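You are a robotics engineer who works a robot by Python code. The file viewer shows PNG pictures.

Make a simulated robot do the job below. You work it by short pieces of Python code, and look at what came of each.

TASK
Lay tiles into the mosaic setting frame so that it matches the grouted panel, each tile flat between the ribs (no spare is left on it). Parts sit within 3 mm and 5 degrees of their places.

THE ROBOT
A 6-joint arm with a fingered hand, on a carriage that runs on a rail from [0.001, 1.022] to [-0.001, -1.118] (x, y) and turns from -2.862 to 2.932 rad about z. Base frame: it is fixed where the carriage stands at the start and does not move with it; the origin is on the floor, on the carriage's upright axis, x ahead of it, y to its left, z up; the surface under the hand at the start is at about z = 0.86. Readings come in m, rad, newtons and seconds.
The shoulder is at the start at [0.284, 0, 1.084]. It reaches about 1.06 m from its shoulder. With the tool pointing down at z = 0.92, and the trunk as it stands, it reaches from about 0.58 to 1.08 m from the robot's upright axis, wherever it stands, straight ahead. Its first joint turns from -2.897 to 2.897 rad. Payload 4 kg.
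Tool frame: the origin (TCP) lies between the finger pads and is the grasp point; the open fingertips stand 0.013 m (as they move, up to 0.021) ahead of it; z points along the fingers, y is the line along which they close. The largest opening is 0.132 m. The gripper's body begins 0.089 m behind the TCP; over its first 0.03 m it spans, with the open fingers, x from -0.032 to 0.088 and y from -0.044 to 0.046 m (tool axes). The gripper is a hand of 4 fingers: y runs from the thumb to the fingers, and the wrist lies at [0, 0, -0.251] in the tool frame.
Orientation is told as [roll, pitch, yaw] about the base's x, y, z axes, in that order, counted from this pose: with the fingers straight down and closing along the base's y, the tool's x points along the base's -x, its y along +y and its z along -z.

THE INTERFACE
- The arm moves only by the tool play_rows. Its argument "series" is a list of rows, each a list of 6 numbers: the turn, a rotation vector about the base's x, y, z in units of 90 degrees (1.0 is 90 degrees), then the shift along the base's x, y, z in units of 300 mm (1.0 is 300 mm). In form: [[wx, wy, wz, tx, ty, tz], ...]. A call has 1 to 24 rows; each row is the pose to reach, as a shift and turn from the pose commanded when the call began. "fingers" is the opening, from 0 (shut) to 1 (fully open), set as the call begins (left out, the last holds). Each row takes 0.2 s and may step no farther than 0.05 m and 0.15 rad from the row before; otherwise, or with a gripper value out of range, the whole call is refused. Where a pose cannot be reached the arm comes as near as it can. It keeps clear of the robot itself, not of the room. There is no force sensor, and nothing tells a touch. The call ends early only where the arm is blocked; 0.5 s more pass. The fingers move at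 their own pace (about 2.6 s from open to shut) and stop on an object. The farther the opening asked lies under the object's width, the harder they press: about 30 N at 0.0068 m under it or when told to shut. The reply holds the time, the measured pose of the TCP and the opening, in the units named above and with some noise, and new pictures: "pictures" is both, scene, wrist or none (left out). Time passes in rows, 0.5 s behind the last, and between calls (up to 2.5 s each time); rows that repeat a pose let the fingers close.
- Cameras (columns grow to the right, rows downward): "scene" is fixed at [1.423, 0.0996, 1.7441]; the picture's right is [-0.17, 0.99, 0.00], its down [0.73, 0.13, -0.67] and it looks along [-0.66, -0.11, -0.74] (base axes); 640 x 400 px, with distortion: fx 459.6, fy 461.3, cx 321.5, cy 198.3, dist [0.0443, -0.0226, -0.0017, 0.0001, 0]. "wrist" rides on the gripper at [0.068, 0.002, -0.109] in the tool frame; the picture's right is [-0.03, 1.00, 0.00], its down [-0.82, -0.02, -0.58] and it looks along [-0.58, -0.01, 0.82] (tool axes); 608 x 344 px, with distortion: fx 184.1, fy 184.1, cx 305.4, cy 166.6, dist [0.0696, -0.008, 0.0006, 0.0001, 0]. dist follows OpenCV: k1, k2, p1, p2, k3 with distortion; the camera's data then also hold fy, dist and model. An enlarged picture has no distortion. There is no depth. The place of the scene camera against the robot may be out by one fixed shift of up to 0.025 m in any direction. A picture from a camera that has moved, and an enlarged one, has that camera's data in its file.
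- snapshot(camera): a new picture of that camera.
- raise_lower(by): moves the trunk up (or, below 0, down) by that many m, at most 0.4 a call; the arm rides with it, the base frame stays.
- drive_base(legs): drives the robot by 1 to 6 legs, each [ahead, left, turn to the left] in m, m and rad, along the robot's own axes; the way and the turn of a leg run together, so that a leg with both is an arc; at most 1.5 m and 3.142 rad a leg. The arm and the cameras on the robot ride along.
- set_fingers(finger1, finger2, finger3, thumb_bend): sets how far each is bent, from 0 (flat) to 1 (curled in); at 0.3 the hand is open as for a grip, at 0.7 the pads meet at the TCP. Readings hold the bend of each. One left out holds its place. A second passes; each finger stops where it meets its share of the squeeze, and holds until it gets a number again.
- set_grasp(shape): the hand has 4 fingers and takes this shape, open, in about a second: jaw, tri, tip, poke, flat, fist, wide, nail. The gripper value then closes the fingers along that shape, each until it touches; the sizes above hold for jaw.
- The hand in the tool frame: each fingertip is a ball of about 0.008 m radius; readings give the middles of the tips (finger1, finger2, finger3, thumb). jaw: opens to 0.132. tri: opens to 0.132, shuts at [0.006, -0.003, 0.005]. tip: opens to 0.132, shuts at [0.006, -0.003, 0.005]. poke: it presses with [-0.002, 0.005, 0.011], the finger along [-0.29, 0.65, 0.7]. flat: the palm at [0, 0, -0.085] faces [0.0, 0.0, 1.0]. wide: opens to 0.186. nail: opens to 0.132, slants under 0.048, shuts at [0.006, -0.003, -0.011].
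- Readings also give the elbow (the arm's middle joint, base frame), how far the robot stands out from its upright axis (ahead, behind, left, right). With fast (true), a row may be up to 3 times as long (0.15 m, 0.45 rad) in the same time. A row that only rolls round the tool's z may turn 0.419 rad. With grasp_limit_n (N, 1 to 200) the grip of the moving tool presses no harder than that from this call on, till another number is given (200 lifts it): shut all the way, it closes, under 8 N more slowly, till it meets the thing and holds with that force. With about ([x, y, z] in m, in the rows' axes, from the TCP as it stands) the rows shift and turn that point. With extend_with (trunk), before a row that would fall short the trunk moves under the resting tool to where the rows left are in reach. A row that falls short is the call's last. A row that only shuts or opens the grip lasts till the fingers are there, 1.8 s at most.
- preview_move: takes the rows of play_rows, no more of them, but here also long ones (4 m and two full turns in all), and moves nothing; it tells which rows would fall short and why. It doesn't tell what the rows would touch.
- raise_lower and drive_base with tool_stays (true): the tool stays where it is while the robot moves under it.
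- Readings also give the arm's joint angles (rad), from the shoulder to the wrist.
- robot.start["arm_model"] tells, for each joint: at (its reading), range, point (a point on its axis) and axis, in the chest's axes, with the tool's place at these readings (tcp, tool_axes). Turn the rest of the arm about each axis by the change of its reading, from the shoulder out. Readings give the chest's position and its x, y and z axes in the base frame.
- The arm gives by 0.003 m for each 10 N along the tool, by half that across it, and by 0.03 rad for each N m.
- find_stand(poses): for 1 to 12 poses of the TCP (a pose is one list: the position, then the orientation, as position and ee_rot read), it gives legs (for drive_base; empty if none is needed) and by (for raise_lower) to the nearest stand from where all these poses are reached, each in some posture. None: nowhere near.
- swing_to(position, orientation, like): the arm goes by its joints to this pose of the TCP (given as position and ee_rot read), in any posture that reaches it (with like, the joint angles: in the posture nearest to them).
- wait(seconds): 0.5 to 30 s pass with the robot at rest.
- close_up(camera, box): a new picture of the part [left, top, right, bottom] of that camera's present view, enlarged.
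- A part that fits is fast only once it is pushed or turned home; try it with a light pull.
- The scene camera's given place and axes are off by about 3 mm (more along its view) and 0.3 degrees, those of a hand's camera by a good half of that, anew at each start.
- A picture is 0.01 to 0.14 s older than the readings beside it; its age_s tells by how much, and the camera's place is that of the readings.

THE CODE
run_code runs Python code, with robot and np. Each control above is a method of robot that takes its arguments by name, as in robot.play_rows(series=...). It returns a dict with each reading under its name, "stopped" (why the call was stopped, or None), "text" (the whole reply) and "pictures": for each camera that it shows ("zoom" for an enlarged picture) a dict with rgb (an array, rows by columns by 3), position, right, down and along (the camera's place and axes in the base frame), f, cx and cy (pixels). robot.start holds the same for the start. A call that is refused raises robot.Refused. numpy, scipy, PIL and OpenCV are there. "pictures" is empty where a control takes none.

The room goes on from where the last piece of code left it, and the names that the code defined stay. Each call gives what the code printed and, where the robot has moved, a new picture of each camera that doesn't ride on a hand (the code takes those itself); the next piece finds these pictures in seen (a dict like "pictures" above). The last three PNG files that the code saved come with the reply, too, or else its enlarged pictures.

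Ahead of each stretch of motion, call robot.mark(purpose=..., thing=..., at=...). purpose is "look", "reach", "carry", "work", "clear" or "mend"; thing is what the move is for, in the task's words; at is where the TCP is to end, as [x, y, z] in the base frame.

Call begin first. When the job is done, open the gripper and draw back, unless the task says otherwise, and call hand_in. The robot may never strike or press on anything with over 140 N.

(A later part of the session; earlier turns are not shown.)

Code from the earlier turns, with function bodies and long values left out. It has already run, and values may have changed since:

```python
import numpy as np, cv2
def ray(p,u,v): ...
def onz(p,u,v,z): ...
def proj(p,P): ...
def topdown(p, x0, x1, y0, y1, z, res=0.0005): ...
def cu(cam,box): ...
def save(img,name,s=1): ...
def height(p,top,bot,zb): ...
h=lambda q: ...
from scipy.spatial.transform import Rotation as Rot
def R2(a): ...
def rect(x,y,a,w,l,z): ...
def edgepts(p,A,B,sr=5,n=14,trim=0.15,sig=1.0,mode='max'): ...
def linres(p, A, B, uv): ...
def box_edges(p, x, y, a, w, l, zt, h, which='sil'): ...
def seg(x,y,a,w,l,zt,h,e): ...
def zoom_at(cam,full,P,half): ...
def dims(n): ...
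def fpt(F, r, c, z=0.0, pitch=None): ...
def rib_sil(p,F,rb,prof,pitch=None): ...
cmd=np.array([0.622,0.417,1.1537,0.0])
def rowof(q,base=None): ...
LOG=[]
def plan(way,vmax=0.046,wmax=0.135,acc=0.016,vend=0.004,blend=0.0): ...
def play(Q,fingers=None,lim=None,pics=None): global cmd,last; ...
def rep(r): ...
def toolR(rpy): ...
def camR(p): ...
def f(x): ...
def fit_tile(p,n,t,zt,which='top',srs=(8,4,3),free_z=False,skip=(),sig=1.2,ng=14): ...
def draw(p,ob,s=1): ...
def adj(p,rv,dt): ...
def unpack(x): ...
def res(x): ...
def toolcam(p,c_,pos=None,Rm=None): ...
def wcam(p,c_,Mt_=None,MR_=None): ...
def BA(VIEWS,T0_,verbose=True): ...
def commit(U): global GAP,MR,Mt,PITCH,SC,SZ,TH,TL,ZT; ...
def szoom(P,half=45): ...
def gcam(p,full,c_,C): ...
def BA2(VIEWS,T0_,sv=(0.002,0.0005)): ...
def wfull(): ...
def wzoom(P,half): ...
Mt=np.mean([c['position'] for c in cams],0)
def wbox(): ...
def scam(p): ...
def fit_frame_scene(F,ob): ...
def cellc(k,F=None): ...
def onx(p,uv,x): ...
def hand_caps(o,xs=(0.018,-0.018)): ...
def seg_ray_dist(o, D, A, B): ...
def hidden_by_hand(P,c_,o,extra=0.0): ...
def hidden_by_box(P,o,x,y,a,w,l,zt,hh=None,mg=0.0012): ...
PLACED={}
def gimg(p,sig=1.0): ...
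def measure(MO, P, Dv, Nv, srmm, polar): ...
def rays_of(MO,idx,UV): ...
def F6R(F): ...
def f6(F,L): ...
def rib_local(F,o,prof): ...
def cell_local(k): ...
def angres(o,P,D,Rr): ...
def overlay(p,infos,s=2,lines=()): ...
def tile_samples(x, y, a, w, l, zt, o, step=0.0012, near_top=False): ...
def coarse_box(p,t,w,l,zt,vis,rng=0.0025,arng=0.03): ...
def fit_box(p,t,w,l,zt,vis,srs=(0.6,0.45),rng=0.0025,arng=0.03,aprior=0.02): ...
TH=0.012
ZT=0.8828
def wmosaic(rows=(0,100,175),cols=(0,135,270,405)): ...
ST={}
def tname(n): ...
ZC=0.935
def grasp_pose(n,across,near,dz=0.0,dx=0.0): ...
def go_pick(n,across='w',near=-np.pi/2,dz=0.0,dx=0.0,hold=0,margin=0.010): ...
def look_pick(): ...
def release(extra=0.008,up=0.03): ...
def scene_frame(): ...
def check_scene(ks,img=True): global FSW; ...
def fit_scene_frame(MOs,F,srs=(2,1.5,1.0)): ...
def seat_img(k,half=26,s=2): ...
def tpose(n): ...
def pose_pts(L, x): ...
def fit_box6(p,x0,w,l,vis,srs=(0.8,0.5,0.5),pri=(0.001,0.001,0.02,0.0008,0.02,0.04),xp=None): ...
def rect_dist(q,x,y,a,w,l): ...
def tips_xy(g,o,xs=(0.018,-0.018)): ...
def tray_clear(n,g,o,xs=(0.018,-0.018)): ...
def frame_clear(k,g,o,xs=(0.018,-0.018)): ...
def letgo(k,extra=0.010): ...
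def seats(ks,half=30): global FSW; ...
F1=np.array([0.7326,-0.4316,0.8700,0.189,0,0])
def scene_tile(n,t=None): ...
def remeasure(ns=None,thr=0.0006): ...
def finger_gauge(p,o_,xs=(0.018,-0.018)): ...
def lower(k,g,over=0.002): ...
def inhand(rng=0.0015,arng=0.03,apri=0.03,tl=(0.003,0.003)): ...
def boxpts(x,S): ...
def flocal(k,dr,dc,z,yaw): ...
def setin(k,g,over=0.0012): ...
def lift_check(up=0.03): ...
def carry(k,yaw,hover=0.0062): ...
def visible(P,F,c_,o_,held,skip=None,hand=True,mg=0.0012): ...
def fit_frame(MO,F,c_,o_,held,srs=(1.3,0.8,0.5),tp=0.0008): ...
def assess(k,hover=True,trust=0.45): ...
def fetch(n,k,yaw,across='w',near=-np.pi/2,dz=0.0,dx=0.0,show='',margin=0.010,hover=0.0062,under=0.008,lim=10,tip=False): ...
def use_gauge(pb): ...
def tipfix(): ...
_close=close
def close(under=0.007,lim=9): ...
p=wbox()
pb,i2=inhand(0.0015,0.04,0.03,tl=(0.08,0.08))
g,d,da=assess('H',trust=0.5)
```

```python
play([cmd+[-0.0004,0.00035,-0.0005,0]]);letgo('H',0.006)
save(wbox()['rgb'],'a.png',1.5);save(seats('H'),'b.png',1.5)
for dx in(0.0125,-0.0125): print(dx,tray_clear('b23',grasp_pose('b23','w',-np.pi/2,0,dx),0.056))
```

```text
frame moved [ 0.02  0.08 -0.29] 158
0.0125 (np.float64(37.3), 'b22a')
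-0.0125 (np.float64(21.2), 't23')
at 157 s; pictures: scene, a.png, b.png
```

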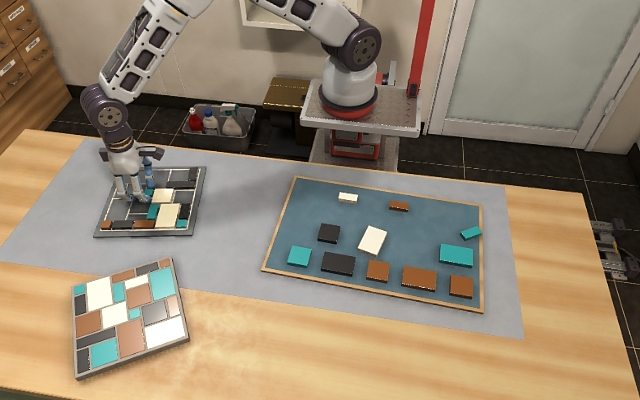

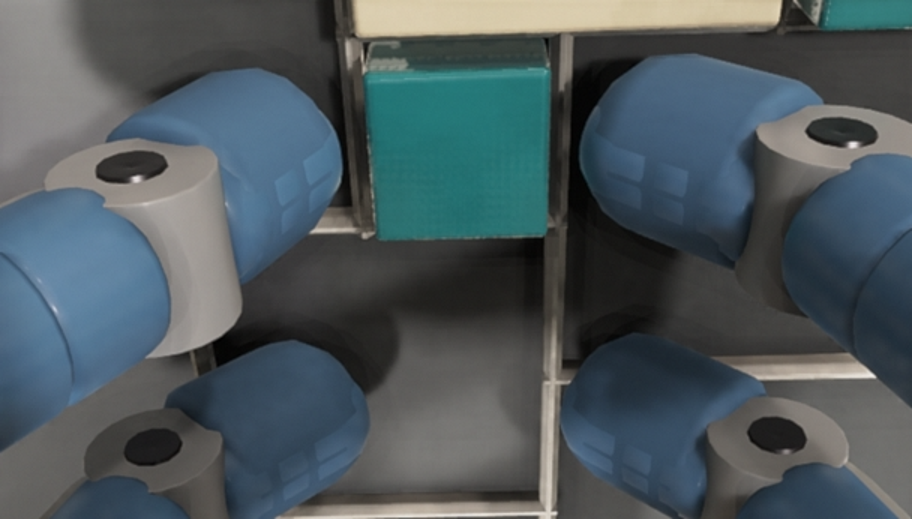

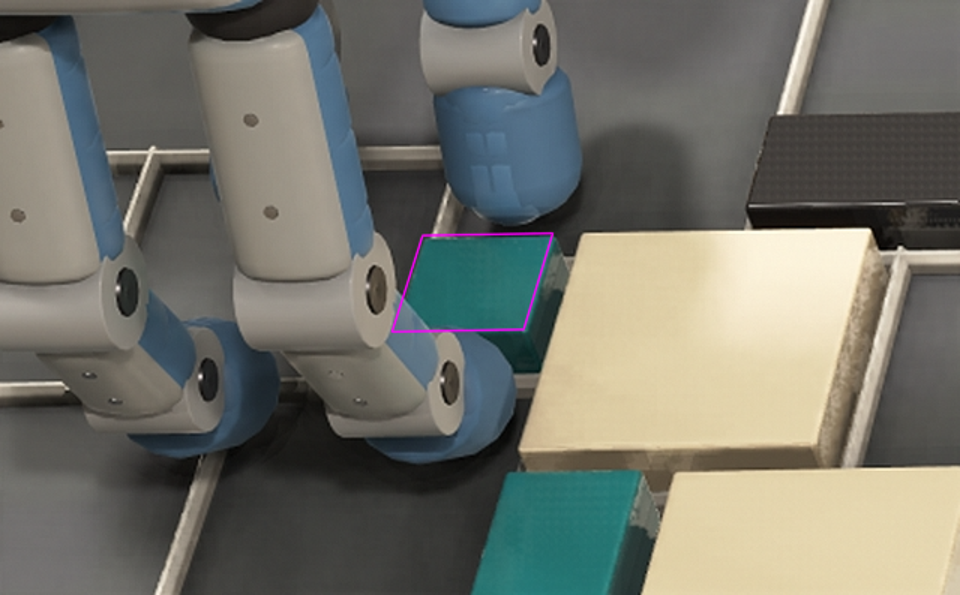

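```python
g=fetch('b23','B',-np.pi,dx=0.012,show='H')
```

```text
tray clearance (np.float64(37.8), 'b22a')
pick b23 open 0.0566 off [-1.159e+01  8.000e-02  8.994e+01] {0: (1, -0.25), 1: (37, -0.09), 2: (58, -0.03), 3: (37, -0.14)} tips z [4.8, 5.2, 5.5, 5.5]
frame moved [ 0.03  0.06 -0.15] 219
  closed 0.043 [[17.6, 29.3, 4.5], [-18.4, 27.4, 5.1], [-17.5, -27.9, 4.5], [17.9, -27.6, 5.7]]
  in hand [-11.43, 0.03, 90.38] hz -2.4 tilt [-0.5 -1.2] {0: (27, -0.35), 1: (37, 0.05), 2: (31, 0.08), 3: (37, 0.05)} 0.033
  frame clearance ((np.float64(7.9), 'E'), (np.float64(7.9), 'E'))
  hover open 0.043 err [-0.8 -0.7  1. ]
  B cell vs nominal [ 0.2 -0.3 -0.6] F [1.4, 2.1, 0.2] (123, 34) 0.23 | need mm [ 0.25 -0.26] deg 0.08 over floor 6.8
at 168 s; pictures: scene, a.png, b.png
```

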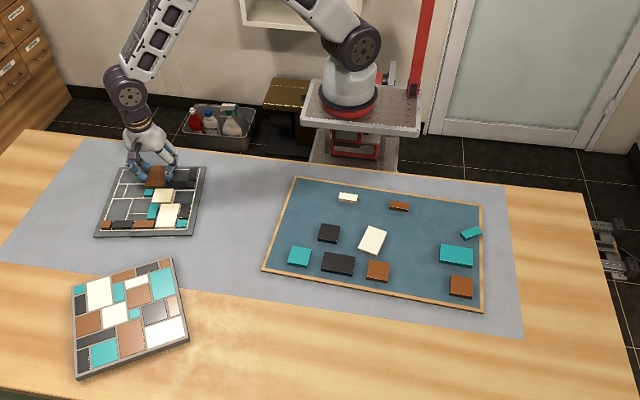

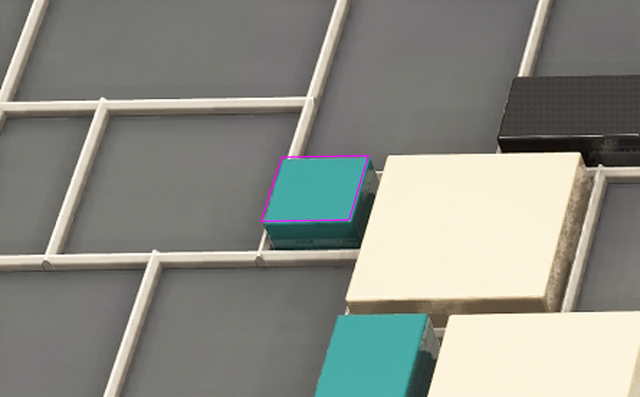

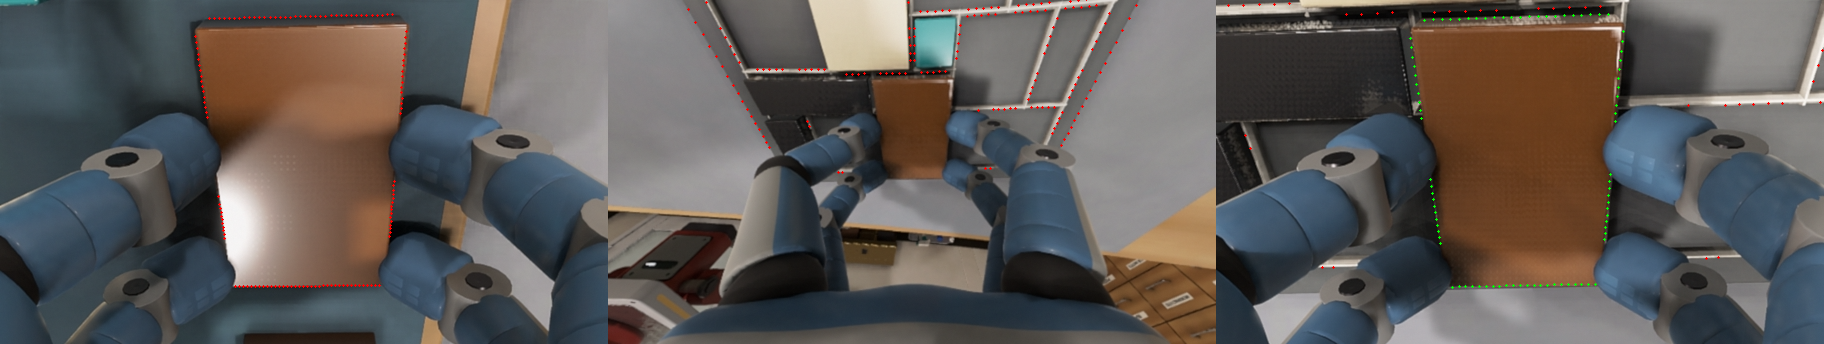

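```python
off0=ST['off'].copy()
pb,i2=inhand(0.001,0.02,0.02,tl=(0.002,0.001));save(overlay(pb,[i2],2),'a.png')
print(finger_gauge(pb,0.043)*1000)
p=wcam(cu('wrist',[245,62,370,132.7]),cmd);w,l=ST['w'],ST['l'];t=np.r_[cmd[:2]+R2(cmd[3])@ST['off'][:2],cmd[3]+ST['off'][2]]
save(overlay(p,[],2,[rect(*t,w,l,cmd[2]+ST['hz']-0.0007)]),'b.png')
```

```text
in hand [-11.52, 0.11, 89.86] hz -2.0 tilt [-0.9 -0.2] {0: (30, -0.05), 1: (37, 0.12), 2: (21, 0.27), 3: (26, 0.19)} 0.051
[[-21.825  20.8  ]
 [-21.275  21.   ]]
at 168 s; pictures: a.png, b.png
```

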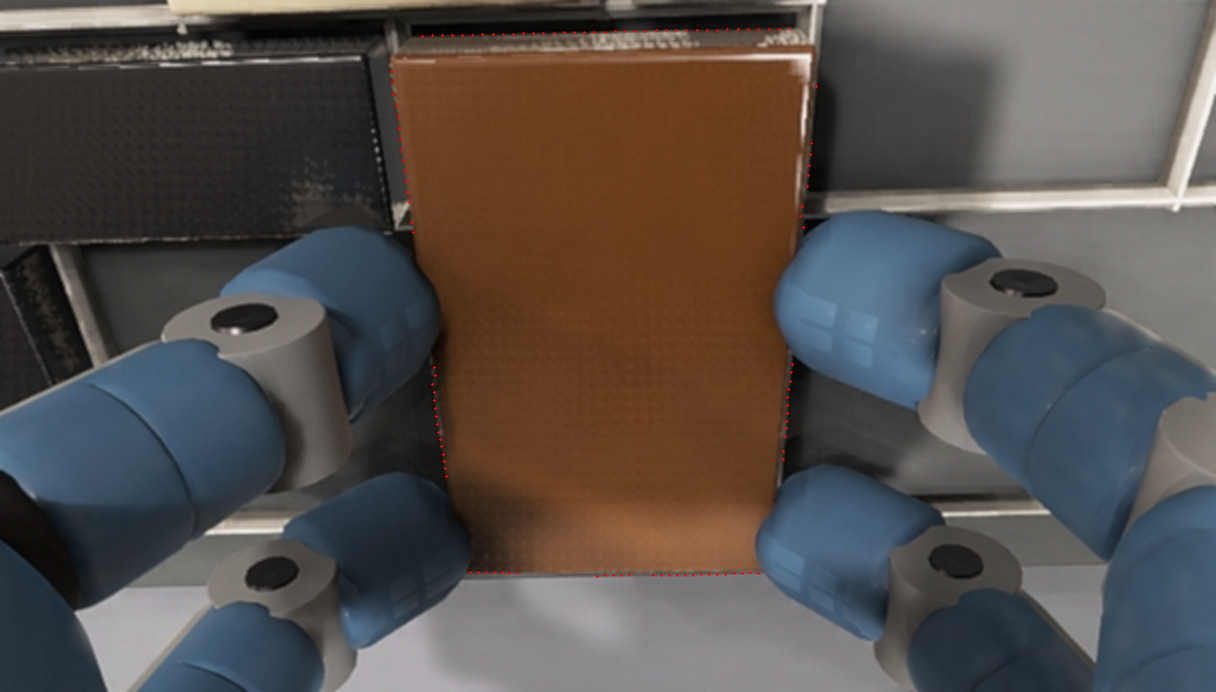

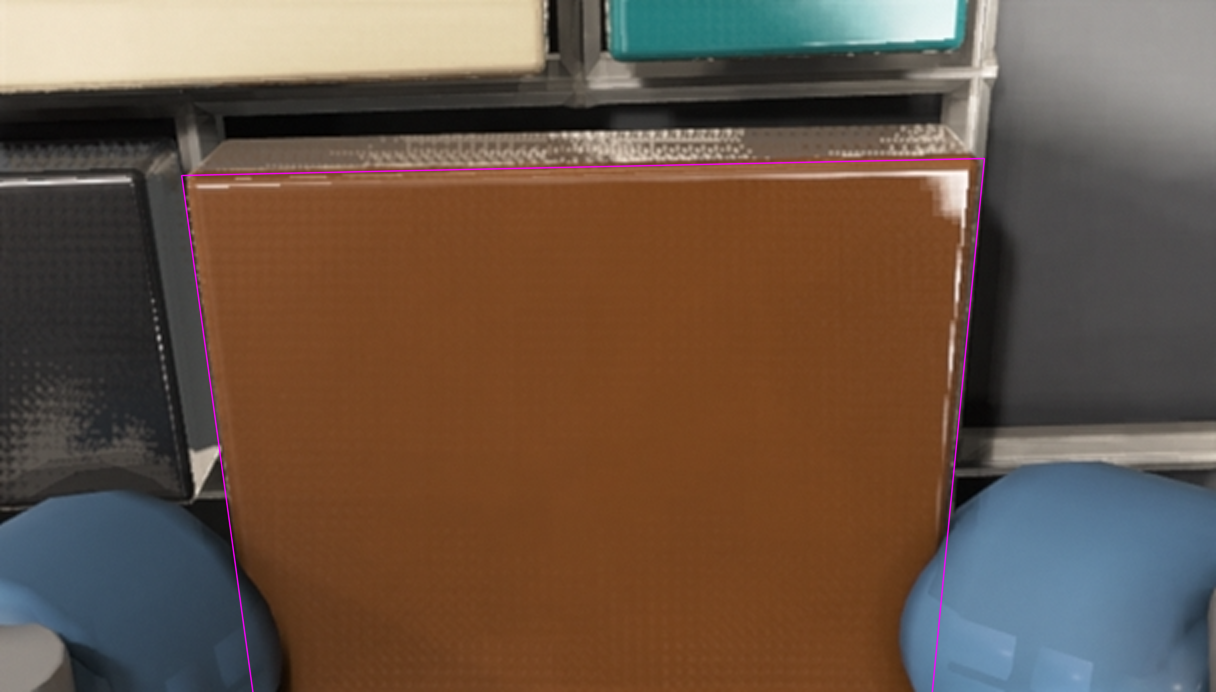

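```python
for i in range(2): pb,i2=inhand(0.0006,0.01,0.02,tl=(0.004,0.04))
save(overlay(pb,[i2],2),'a.png')
p=wcam(cu('wrist',[255,150,365,212]),cmd);save(p['rgb'],'b.png',2)
ps=szoom(np.r_[cmd[:2],0.885]+[0.012,0,0],26);save(ps['rgb'],'c.png',2)
```

```text
in hand [-11.58, 0.27, 90.01] hz -1.7 tilt [-1.4 -0.7] {0: (31, -0.0), 1: (37, 0.06), 2: (21, 0.19), 3: (37, 0.04)} 0.055
  in hand [-11.6, 0.14, 89.97] hz -1.6 tilt [-1.6  0.2] {0: (30, -0.05), 1: (37, 0.03), 2: (23, 0.19), 3: (31, 0.03)} 0.049
at 168 s; pictures: a.png, b.png, c.png
```

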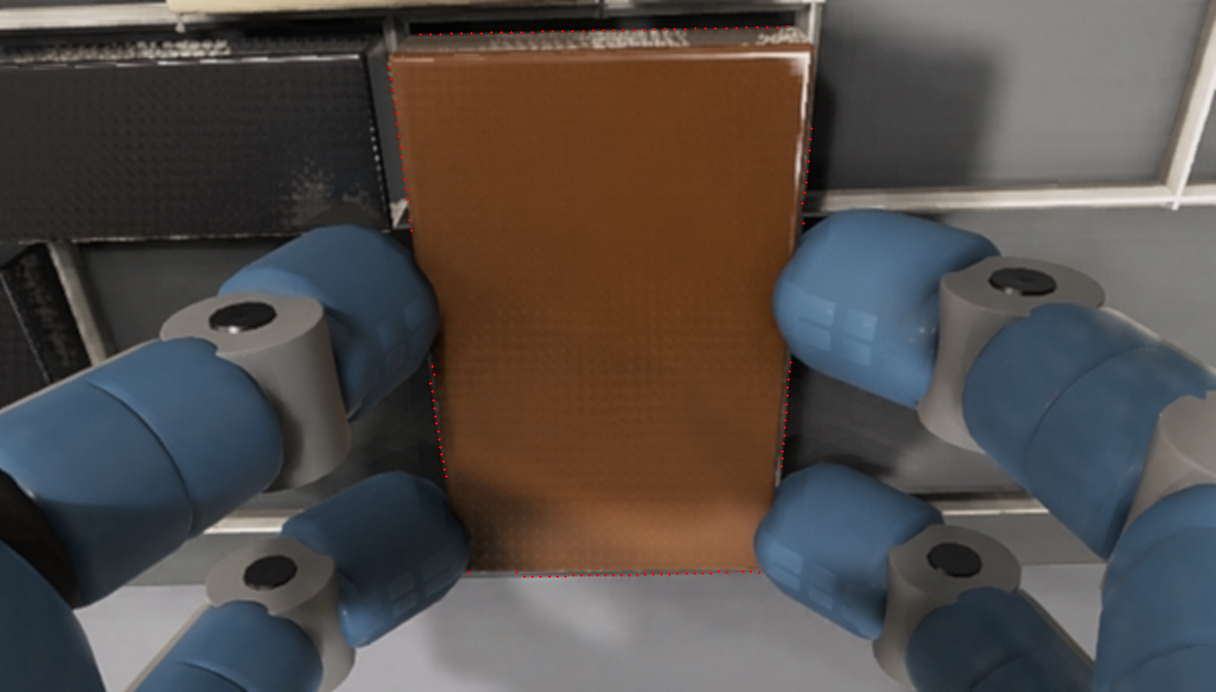

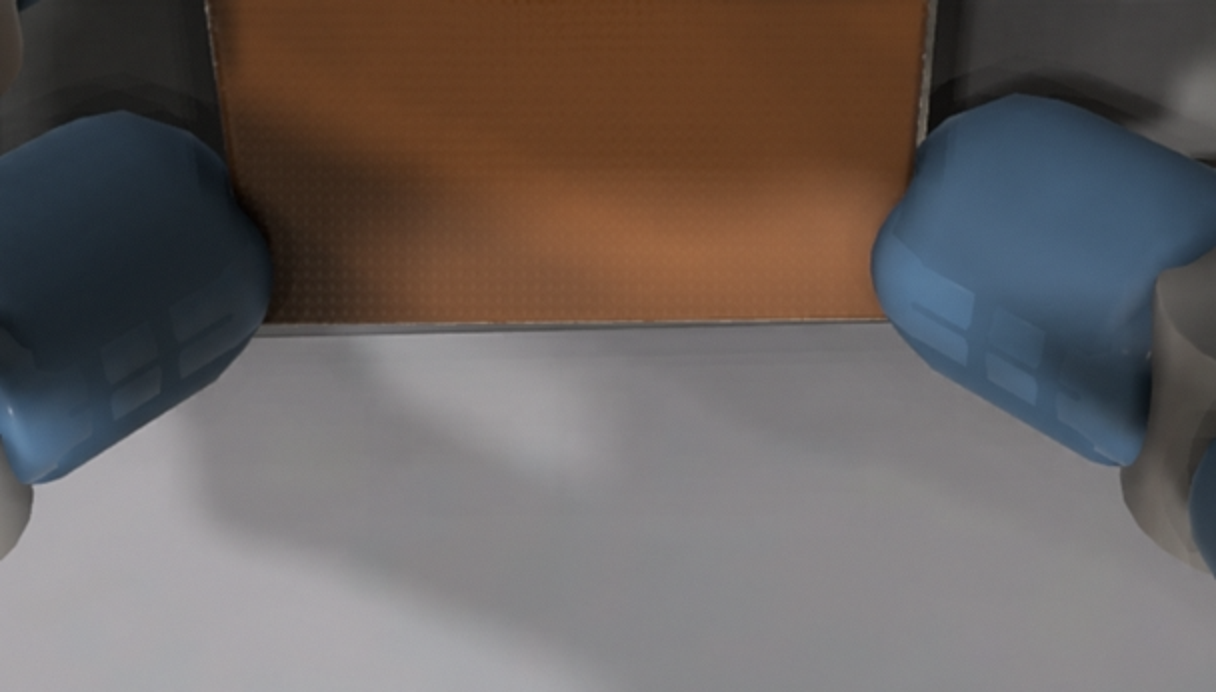

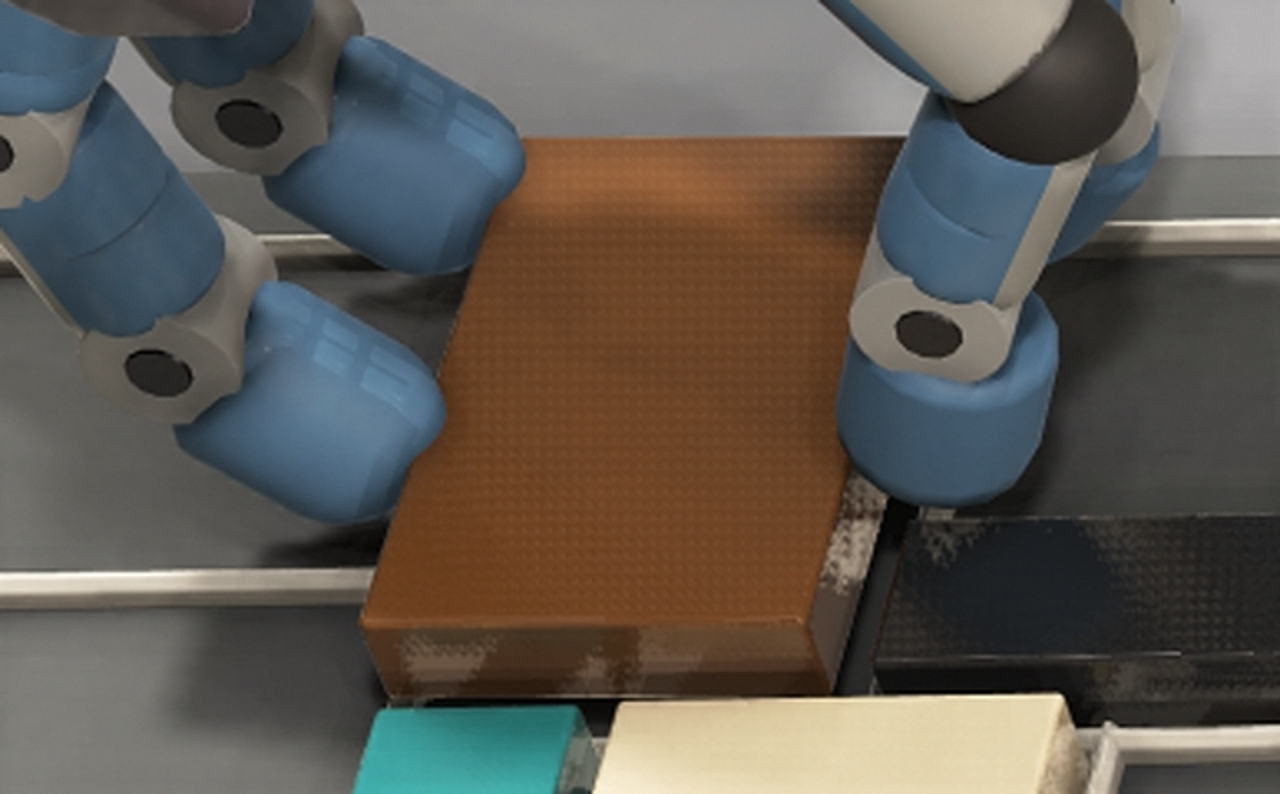

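```python
ST['off']=np.array([-0.01155,0.00015,np.radians(90.15)]);ST['hz']=-0.002
g,d,da=assess('B',trust=0.6);d=setin('B',g,0.002)
p=wcam(cu('wrist',[245,62,370,132.7]),cmd);save(p['rgb'],'b.png',2)
```

```text
B cell vs nominal [ 0.2 -0.3 -0.6] F [1.4, 2.1, 0.2] (123, 34) 0.23 | need mm [ 0.11 -0.16] deg 0.3 over floor 7.2
  low open 0.043 tips z [4.6, 5.1, 4.5, 5.7]
  B cell vs nominal [ 0.5 -0.3 -0.7] F [-6.6, 1.1, 1.4] (109, 44) 0.35 | need mm [ 0.36 -0.13] deg -0.45 over floor 2.4
at 169 s; pictures: scene, c.png, b.png
```

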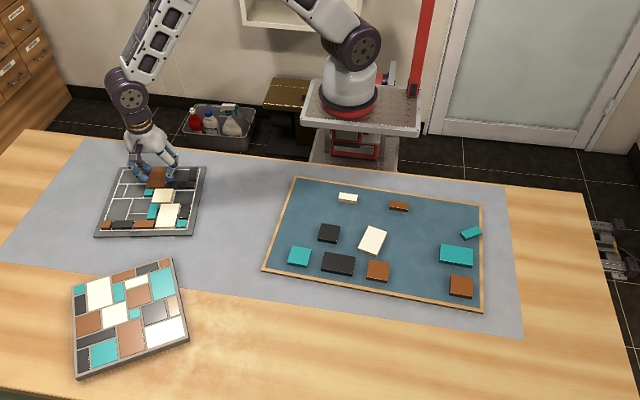

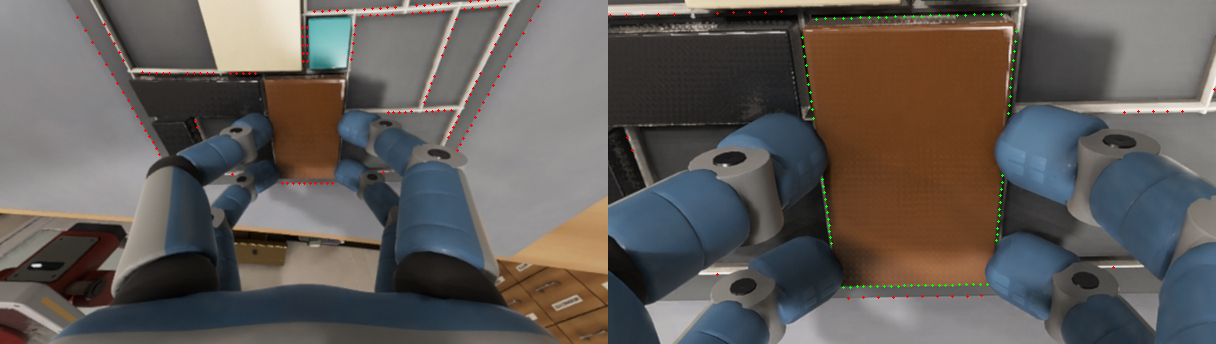

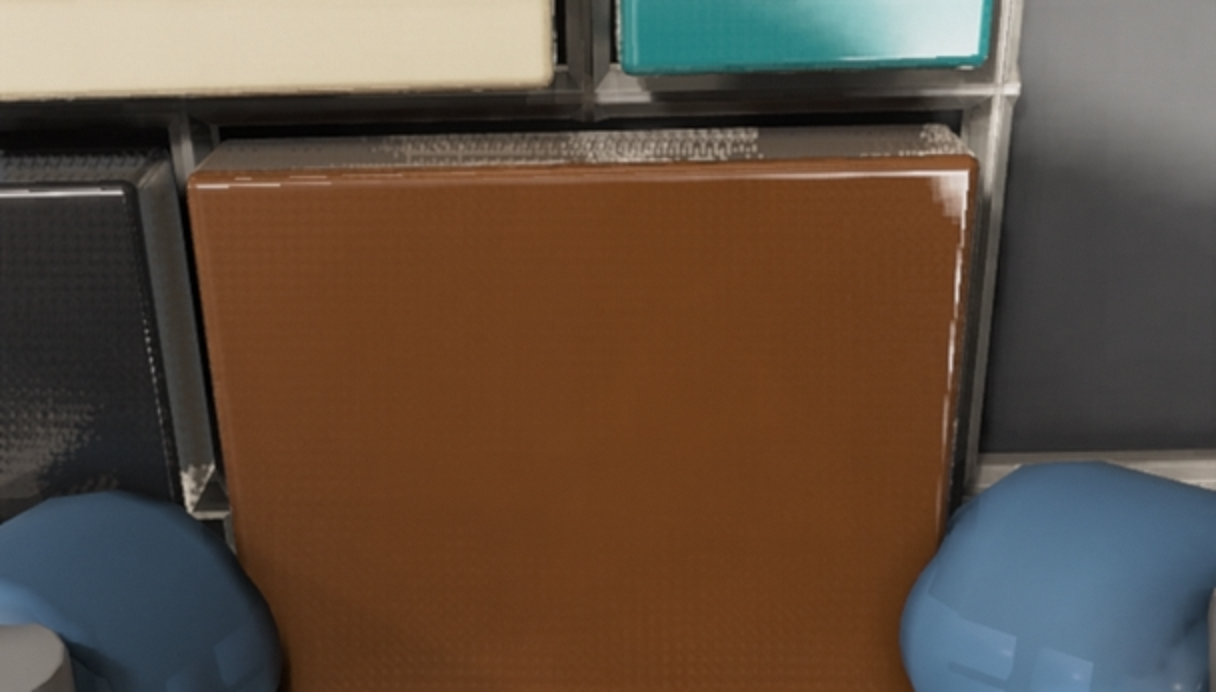

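```python
letgo('B',0.008)
ROLL=0.0
def toolR(rpy): return Rot.from_euler('xyz',[rpy[0]+ROLL,rpy[1],rpy[2]]).as_matrix()@np.diag([-1.,1,-1])
def HR(yaw,roll): return Rot.from_euler('xyz',[roll,0,yaw]).as_matrix()
def play(Q,fingers=None,lim=None,pics=None,rolls=None):
    global cmd,last,ROLL
    Q=np.array(Q);rolls=np.full(len(Q),ROLL) if rolls is None else np.array(rolls,float)
    while len(Q):
        q,Q=Q[:24],Q[24:];rl,rolls=rolls[:24],rolls[24:];R0=HR(cmd[3],ROLL)
        kw=dict(series=[[float(v) for v in np.r_[Rot.from_matrix(HR(x[3],a)@R0.T).as_rotvec()/(np.pi/2),(x[:3]-cmd[:3])/0.3]] for x,a in zip(q,rl)])
        if fingers is not None: kw['fingers']=float(fingers)
        if lim is not None: kw['grasp_limit_n']=lim
        if pics and not len(Q): kw['pictures']=pics
        r=robot.play_rows(**kw); cmd=q[-1].copy(); ROLL=float(rl[-1]); last=r
        LOG.append((cmd.copy(),{k:v for k,v in r.items() if k not in('pictures','text')}))
        if r['stopped']: print('STOPPED',r['stopped'],r['text']); raise RuntimeError('stopped')
    return r
def ramp(n,a,b,i0,i1):
    s=np.clip((np.arange(1,n+1)-i0)/(i1-i0),0,1);return a+(b-a)*s*s*(3-2*s)
def go_pick(n,across='w',near=-np.pi/2,dz=0.0,dx=0.0,hold=0,margin=0.010):
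    g=grasp_pose(n,across,near,dz,dx);w,l=dims(n);wid=w if across=='w' else l
    robot.mark(purpose='reach',thing=tname(n),at=[float(v) for v in g[:3]])
    up=cmd.copy();up[2]=max(ZC+(0.005 if ROLL else 0),cmd[2]);ov=g.copy();ov[2]=ZC
    Q=plan(([up] if up[2]-cmd[2]>0.002 else [])+[ov,g],blend=0.022,acc=0.013,vend=0.003)
    r=play(Q,fingers=(wid+margin)/0.132,rolls=ramp(len(Q),ROLL,0,2,len(Q)-4))
    t=tpose(n);ST.clear();ST.update(n=n,w=w,l=l,wid=wid,o=wid+margin,hz=ZT-g[2],off=np.r_[R2(g[3]).T@(t[:2]-g[:2]),t[2]-g[3]])
    return look_pick()
def visible(P,F,c_,o_,held,skip=None,hand=True,mg=0.0012):
    o=c_[:3]+toolR([0,0,c_[3]])@Mt if hand else c_
    m=~hidden_by_hand(P,c_,o_) if hand else np.ones(len(P),bool)
    if isinstance(held,str):
        Hm=HR(c_[3],ROLL);m&=~hidden_by_box((P-c_[:3])@Hm,(o-c_[:3])@Hm,*ST['off'],ST['w'],ST['l'],ST['hz'])
    elif held is not None: m&=~hidden_by_box(P,o,*held)
    for k in PLACED:
        if k==skip: continue
        L,w,l=cell_local(k);C=f6(F,L);m&=~hidden_by_box(P,o,C[0],C[1],F[3],w,l,C[2]+TH,mg=mg)
    return m
def psi(): return ST['off'][2]-np.round(ST['off'][2]/(np.pi/2))*np.pi/2
def low_edge_local(sg): return np.r_[ST['off'][:2]+R2(psi())@[0,-sg*ST['wid']/2],ST['hz']-TH]
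def tilt_goal(k,F,h0):
    T=ST['tilt'];sg=np.sign(T['roll']);C=f6(F,cell_local(k)[0]+[*T['bias'],0]);a=F[3]+T['yaw']
    E=C+np.r_[R2(a)@[0,-sg*ST['wid']/2],h0];yaw=a-psi()*np.cos(T['roll'])
    return np.r_[E-HR(yaw,T['roll'])@low_edge_local(sg),yaw]
def hand_pic(p):   # the same picture, with the camera given in the hand's own level axes
    Hm=HR(cmd[3],ROLL);q={k:v for k,v in p.items()};q['position']=Hm.T@(p['position']-cmd[:3])
    for k in('right','down','along'):q[k]=Hm.T@p[k]
    return q
def held_refit(pb,adopt=0.0,tl=(0.01,0.01)):
    q=hand_pic(pb);Hm=HR(cmd[3],ROLL);vis=lambda P:~hidden_by_hand(P@Hm.T+cmd[:3],cmd,ST['o'],-0.002)
    x,i2=fit_box6(q,np.r_[ST['off'],ST['hz'],0,0],ST['w'],ST['l'],vis,pri=(0.001,0.001,0.02,0.0006,*tl));B=pose_pts(np.array([[0,0,-TH]]),x)[0][0]
    new=np.r_[B[:2],x[2]];print('  refit in hand: change',((new-ST['off'])*[1000,1000,57.3]).round(2),'dz',round((B[2]+TH-ST['hz'])*1000,1),'tilt',np.degrees(x[4:]).round(1),i2['per'],i2['med'])
    ST['off']=ST['off']+adopt*(new-ST['off']);i2['rays']=i2['rays']@Hm.T;return i2
def assess_t(k,adopt=0.0):
    Hm=HR(cmd[3],ROLL);pb=wzoom(cmd[:3]+Hm@np.r_[ST['off'][:2],ST['hz']-0.004],max(72,ST['l']*1000*1.65));i2=held_refit(pb,adopt)
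    F,_,i1=fit_frame(wmosaic(),F1,cmd,ST['o'],'hand');ST['F']=F;g=tilt_goal(k,F,0);d=g-cmd
    print(' ',k,'cell vs nominal',((f6(F,cell_local(k)[0])-f6(F1,cell_local(k)[0]))*1000).round(1),'F',((F-F1)[3:]*1000).round(1).tolist(),i1['n'],round(i1['med'],2),'| need r,c mm',(R2(F1[3]).T@d[:2]*1000).round(2),'deg',round(np.degrees(d[3]),2),'low edge over floor',round(-d[2]*1000,1))
    a=overlay(wcam(robot.snapshot(camera='wrist')['pictures']['wrist'],cmd),[i1],1);b=overlay(pb,[i1,i2],1);ST['img']=np.hstack([a[:344],b[:344]])
    return d
def carry_t(k,yaw,deg,bias=(0,0),hover=0.006):
    ST['tilt']=dict(yaw=yaw,roll=np.radians(deg),bias=bias);g=tilt_goal(k,F1,hover)
    robot.mark(purpose='carry',thing=tname(ST['n']),at=[float(v) for v in tilt_goal(k,F1,0.0017)[:3]])
    up=cmd.copy();up[2]=ZC;ov=g.copy();ov[2]=ZC+0.008;pre=g+[0,0,0.016,0]
    Q=list(plan([up,ov,pre],blend=0.02,acc=0.013,vend=0.008));n=len(Q);Q+=[pre+(g-pre)*s_ for s_ in(0.45,0.8,1)]
    r=play(Q,rolls=ramp(len(Q),0,ST['tilt']['roll'],3,n-1));print('  hover open',r['opening'],'rot',r['ee_rot'],'err',((np.array(r['position'])-cmd[:3])*1000).round(1))
    return assess_t(k)
def fetch_t(n,k,yaw,deg,across='w',near=-np.pi/2,dz=0.0005,dx=0.0,show='',margin=0.010,bias=(0,0),under=0.008,lim=10,hover=0.006):
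    w,l=dims(n);cl=tray_clear(n,grasp_pose(n,across,near,dz,dx),(w if across=='w' else l)+margin);print('tray clearance',cl);assert cl[0]>8.5
    go_pick(n,across,near,dz,dx,margin=margin)
    if show: save(seats(show),'a.png')
    assert abs(ST['off'][0]+dx)<0.0025 and abs(ST['off'][1])<0.0025
    close(under,lim);d=carry_t(k,yaw,deg,bias,hover);save(np.hstack([ST['imgc'][:344],ST['img']]),'b.png');return d
def setin_t(k,h0=0.0017,trust=0.5):
    g=tilt_goal(k,F1,h0);g=g+trust*(tilt_goal(k,ST['F'],h0)-g);a=g.copy();a[2]=cmd[2]-0.0006;b=g.copy();b[2]=(a[2]+g[2])/2
    r=play([a,b,g]);print('  low open',r['opening'],'tips z',[round(t[2]*1000,1) for t in r['fingertips']])
    d=assess_t(k);save(ST['img'],'c.png');return d
d=fetch_t('t22','C',-np.pi/2,11,show='B')
save(szoom(np.r_[cmd[:2],0.885],30)['rgb'],'c.png',2)
```

```text
tray clearance (np.float64(21.3), 'k22')
pick t22 open 0.0559 off [-4.000e-02  5.500e-01  9.005e+01] {0: (3, -0.27), 1: (37, -0.14), 2: (35, -0.27), 3: (37, -0.26)} tips z [5.2, 4.5, 6.0, 5.1]
frame moved [ 0.03  0.09 -0.54] 188
  closed 0.043 [[17.7, 27.9, 5.6], [-17.7, 27.9, 4.5], [-17.7, -28.0, 4.7], [18.3, -29.2, 4.5]]
  in hand [0.59, 0.14, 90.11] hz -3.4 tilt [-0.  -0.1] {0: (16, -0.17), 1: (36, -0.01), 2: (16, -0.27), 3: (36, 0.0)} 0.027
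  hover open 0.043 rot [0.193, -0.001, -1.383] err [0.1 0.2 0.7]
  refit in hand: change [-0.   -0.15  0.08] dz -0.1 tilt [-0.6 -0. ] {0: (16, 0.09), 1: (37, -0.04), 2: (16, 0.04), 3: (35, -0.06)} 0.019
  C cell vs nominal [-0.8  0.6 -0.9] F [-2.3, 1.5, 0.6] (162, 31) 0.19 | need r,c mm [-0.65  0.77] deg -0.13 low edge over floor 6.9
at 179 s; pictures: scene, a.png, b.png, c.png
```

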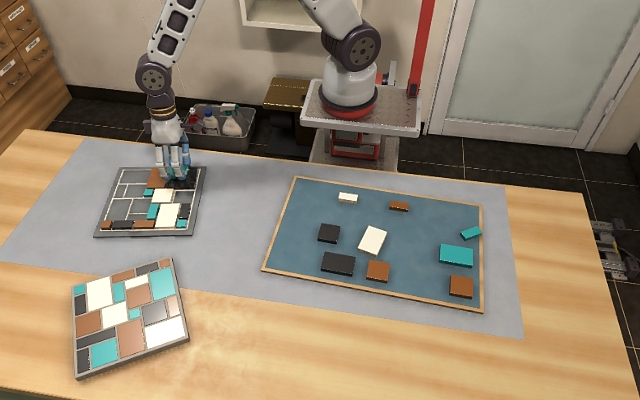

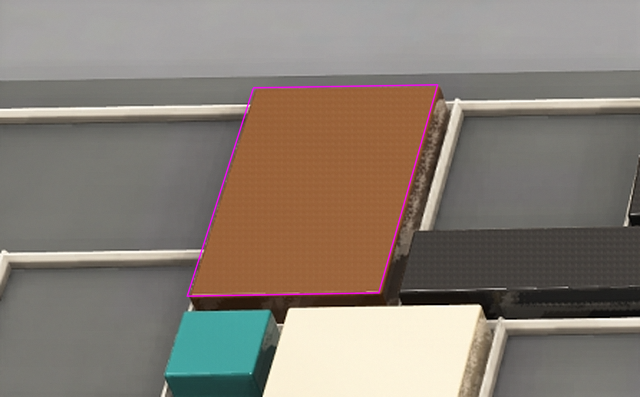

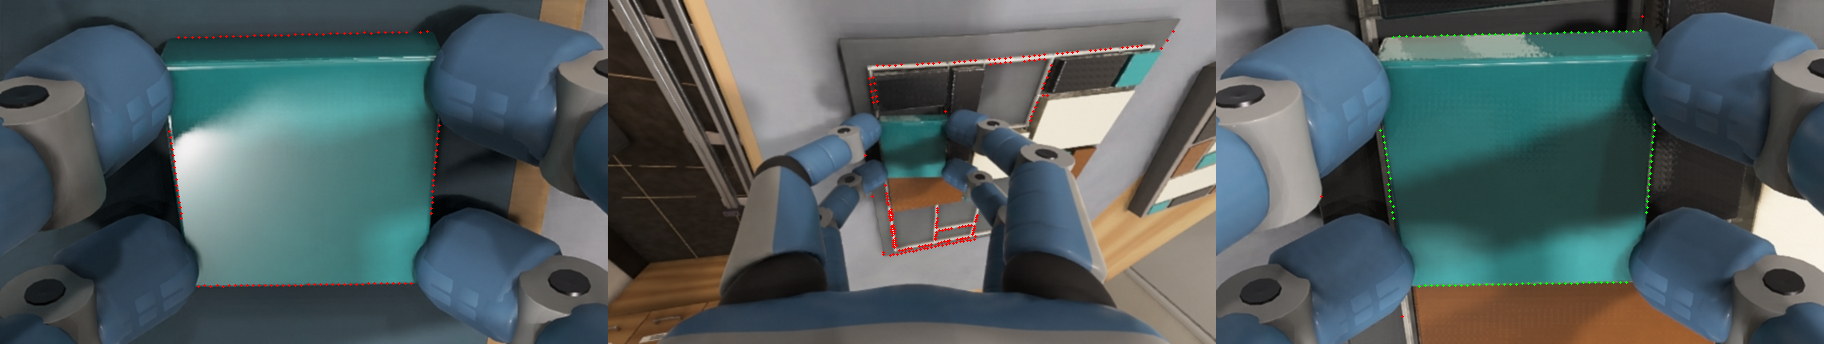

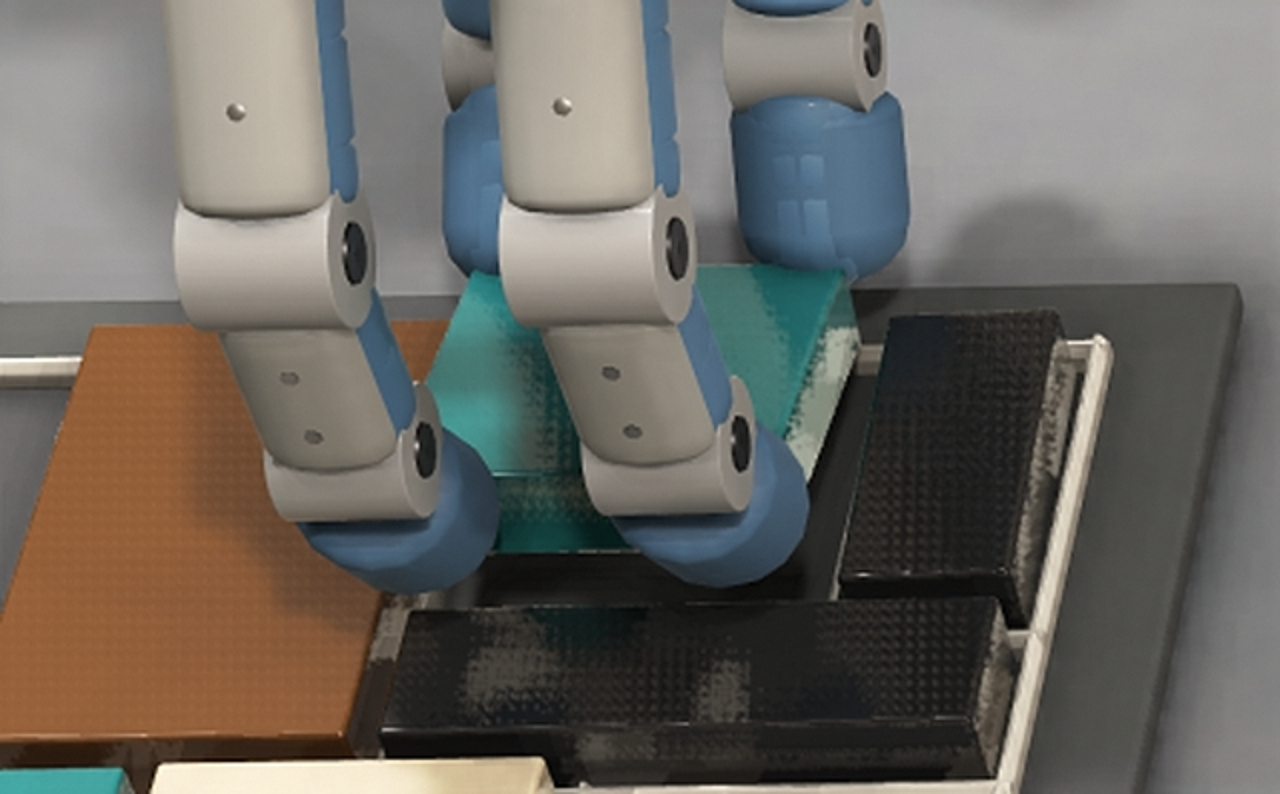

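```python
d=setin_t('C',0.0015,0.6);save(szoom(np.r_[cmd[:2],0.885],30)['rgb'],'a.png',1.5)
```

```text
low open 0.043 tips z [5.6, 4.5, 4.7, 5.3]
  refit in hand: change [-0.18 -0.6   0.1 ] dz 0.3 tilt [-0.1 -0. ] {0: (14, 0.21), 1: (37, -0.02), 2: (16, 0.14), 3: (36, -0.06)} 0.02
  C cell vs nominal [-0.5  0.6 -0.6] F [-3.7, 0.2, 0.6] (162, 30) 0.46 | need r,c mm [0.05 0.24] deg -0.13 low edge over floor 1.5
at 180 s; pictures: scene, c.png, a.png
```

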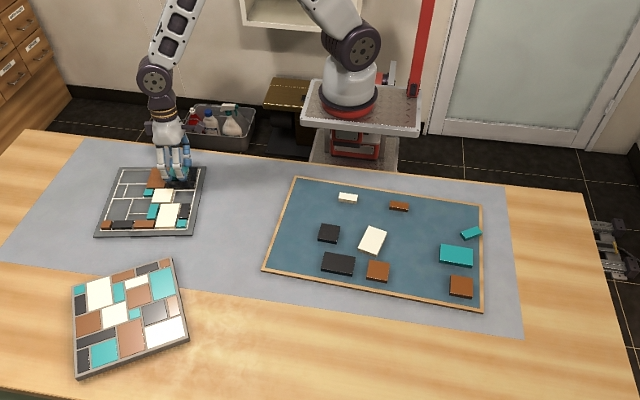

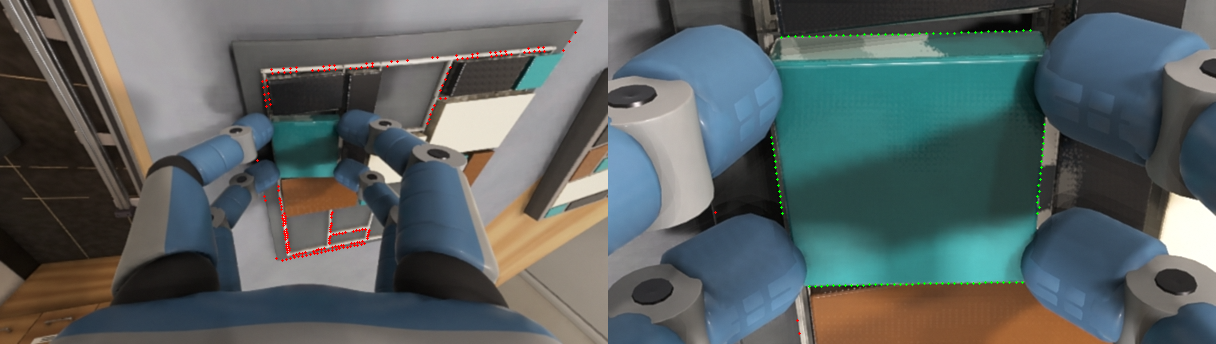

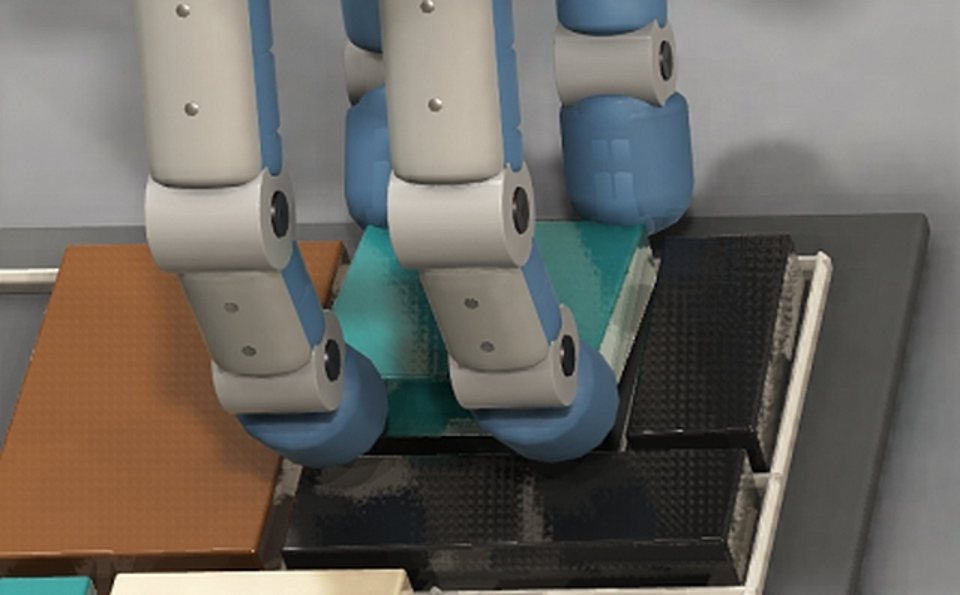

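```python
def seat_wrist(k):
    F,_,i1=fit_frame(wmosaic(),F1,cmd,ST['wid']+0.009,None);L,w,l=cell_local(k);C=f6(F,L);pb=wzoom(C+[0,0,0.008],max(72,max(w,l)*1650))
    vis=lambda P:~hidden_by_hand(P,cmd,ST['wid']+0.009,-0.002)&visible(P,F,pb['position'],0,None,skip=k,hand=False,mg=0)&(P[:,2]>C[2]+0.006)
    return overlay(pb,[],2,[rect(C[0],C[1],F[3],w,l,C[2]+TH-0.0007)])
letgo('C',0.009);save(seat_wrist('C'),'a.png');save(seats('C'),'b.png',1.5)
```

```text
frame moved [ 0.02  0.09 -0.48] 178
at 181 s; pictures: scene, a.png, b.png
```

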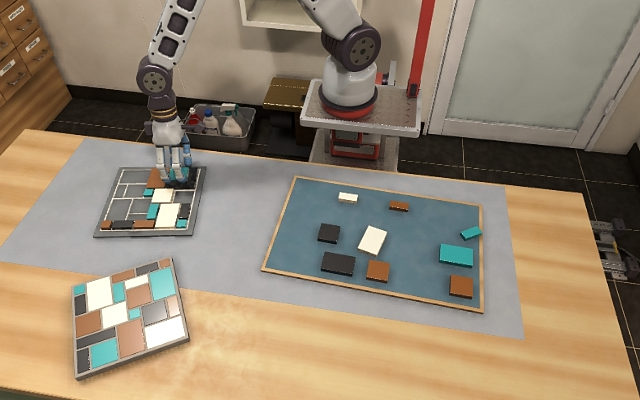

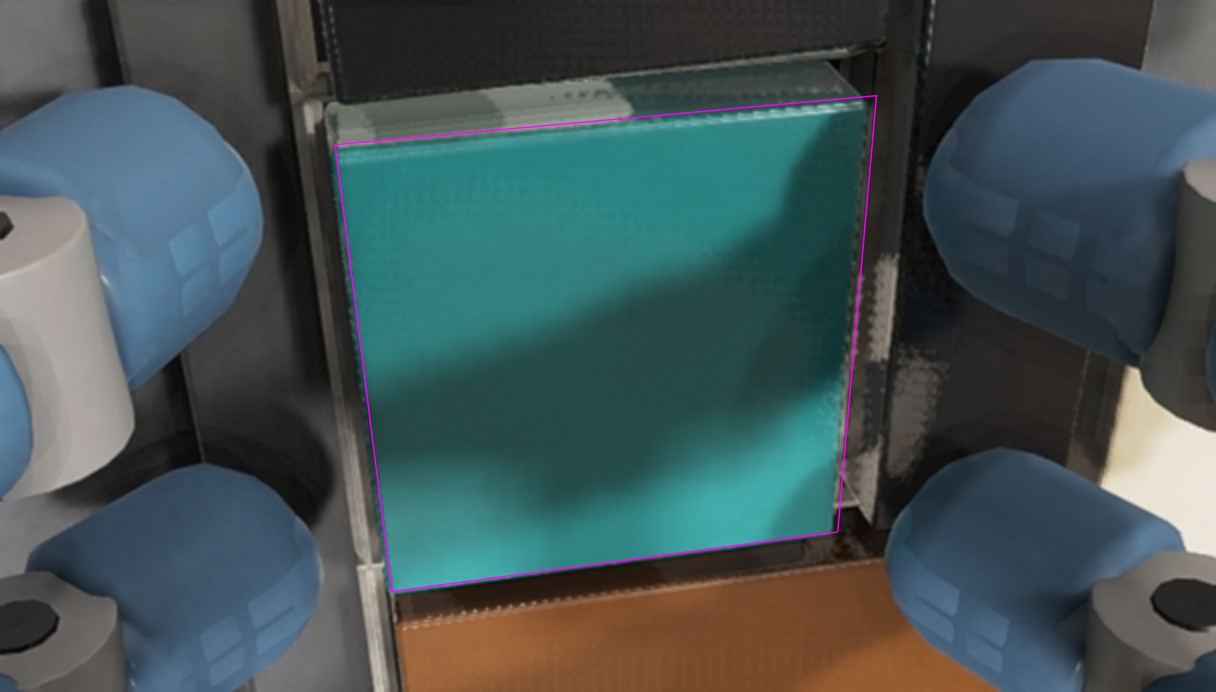

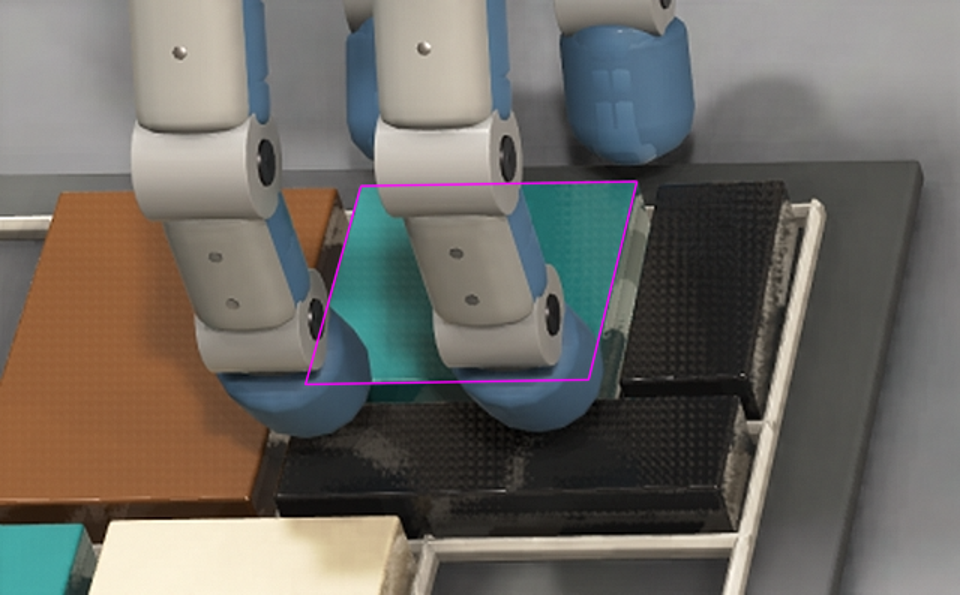

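```python
d=fetch_t('b22a','J',-np.pi,11,show='C',bias=(-0.0002,0))
```

```text
tray clearance (np.float64(4.3), 'w23a')
Traceback (most recent call last):
  File "code74", line 2, in <module>
    d=fetch_t('b22a','J',-np.pi,11,show='C',bias=(-0.0002,0))
  File "code71", line 68, in fetch_t
    w,l=dims(n);cl=tray_clear(n,grasp_pose(n,across,near,dz,dx),(w if across=='w' else l)+margin);print('tray clearance',cl);assert cl[0]>8.5
                                                                                                                                    ^^^^^^^^^
AssertionError
at 181 s; pictures: none, as the robot has not moved
```

```python
d=fetch_t('b22b','J',-np.pi,11,show='C',bias=(-0.0002,0))
```

```text
tray clearance (np.float64(18.9), 't23')
pick b22b open 0.0564 off [ 0.28  0.11 89.72] {0: (0, 0.0), 1: (37, -0.18), 2: (30, -0.1), 3: (35, -0.33)} tips z [4.7, 4.5, 4.9, 4.9]
frame moved [ 0.01  0.09 -0.35] 178
  closed 0.042 [[17.7, 27.7, 4.4], [-17.6, 27.8, 5.2], [-18.8, -29.1, 5.5], [18.0, -27.9, 5.4]]
  in hand [0.65, -0.05, 89.98] hz -3.7 tilt [-0.  -0.3] {0: (3, -0.08), 1: (37, -0.12), 2: (15, -0.04), 3: (35, -0.13)} 0.023
  hover open 0.042 rot [0.192, 0.0, -2.954] err [-0.  -0.1  0. ]
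  refit in hand: change [-0.3  -0.4   0.16] dz 0.1 tilt [0.1 0.3] {0: (15, 0.07), 1: (36, -0.03), 2: (17, 0.13), 3: (35, -0.05)} 0.028
  J cell vs nominal [-0.2  1.1 -1. ] F [-1.6, -0.3, -0.3] (179, 45) 0.41 | need r,c mm [0.05 1.07] deg -0.09 low edge over floor 7.0
at 192 s; pictures: scene, a.png, b.png
```

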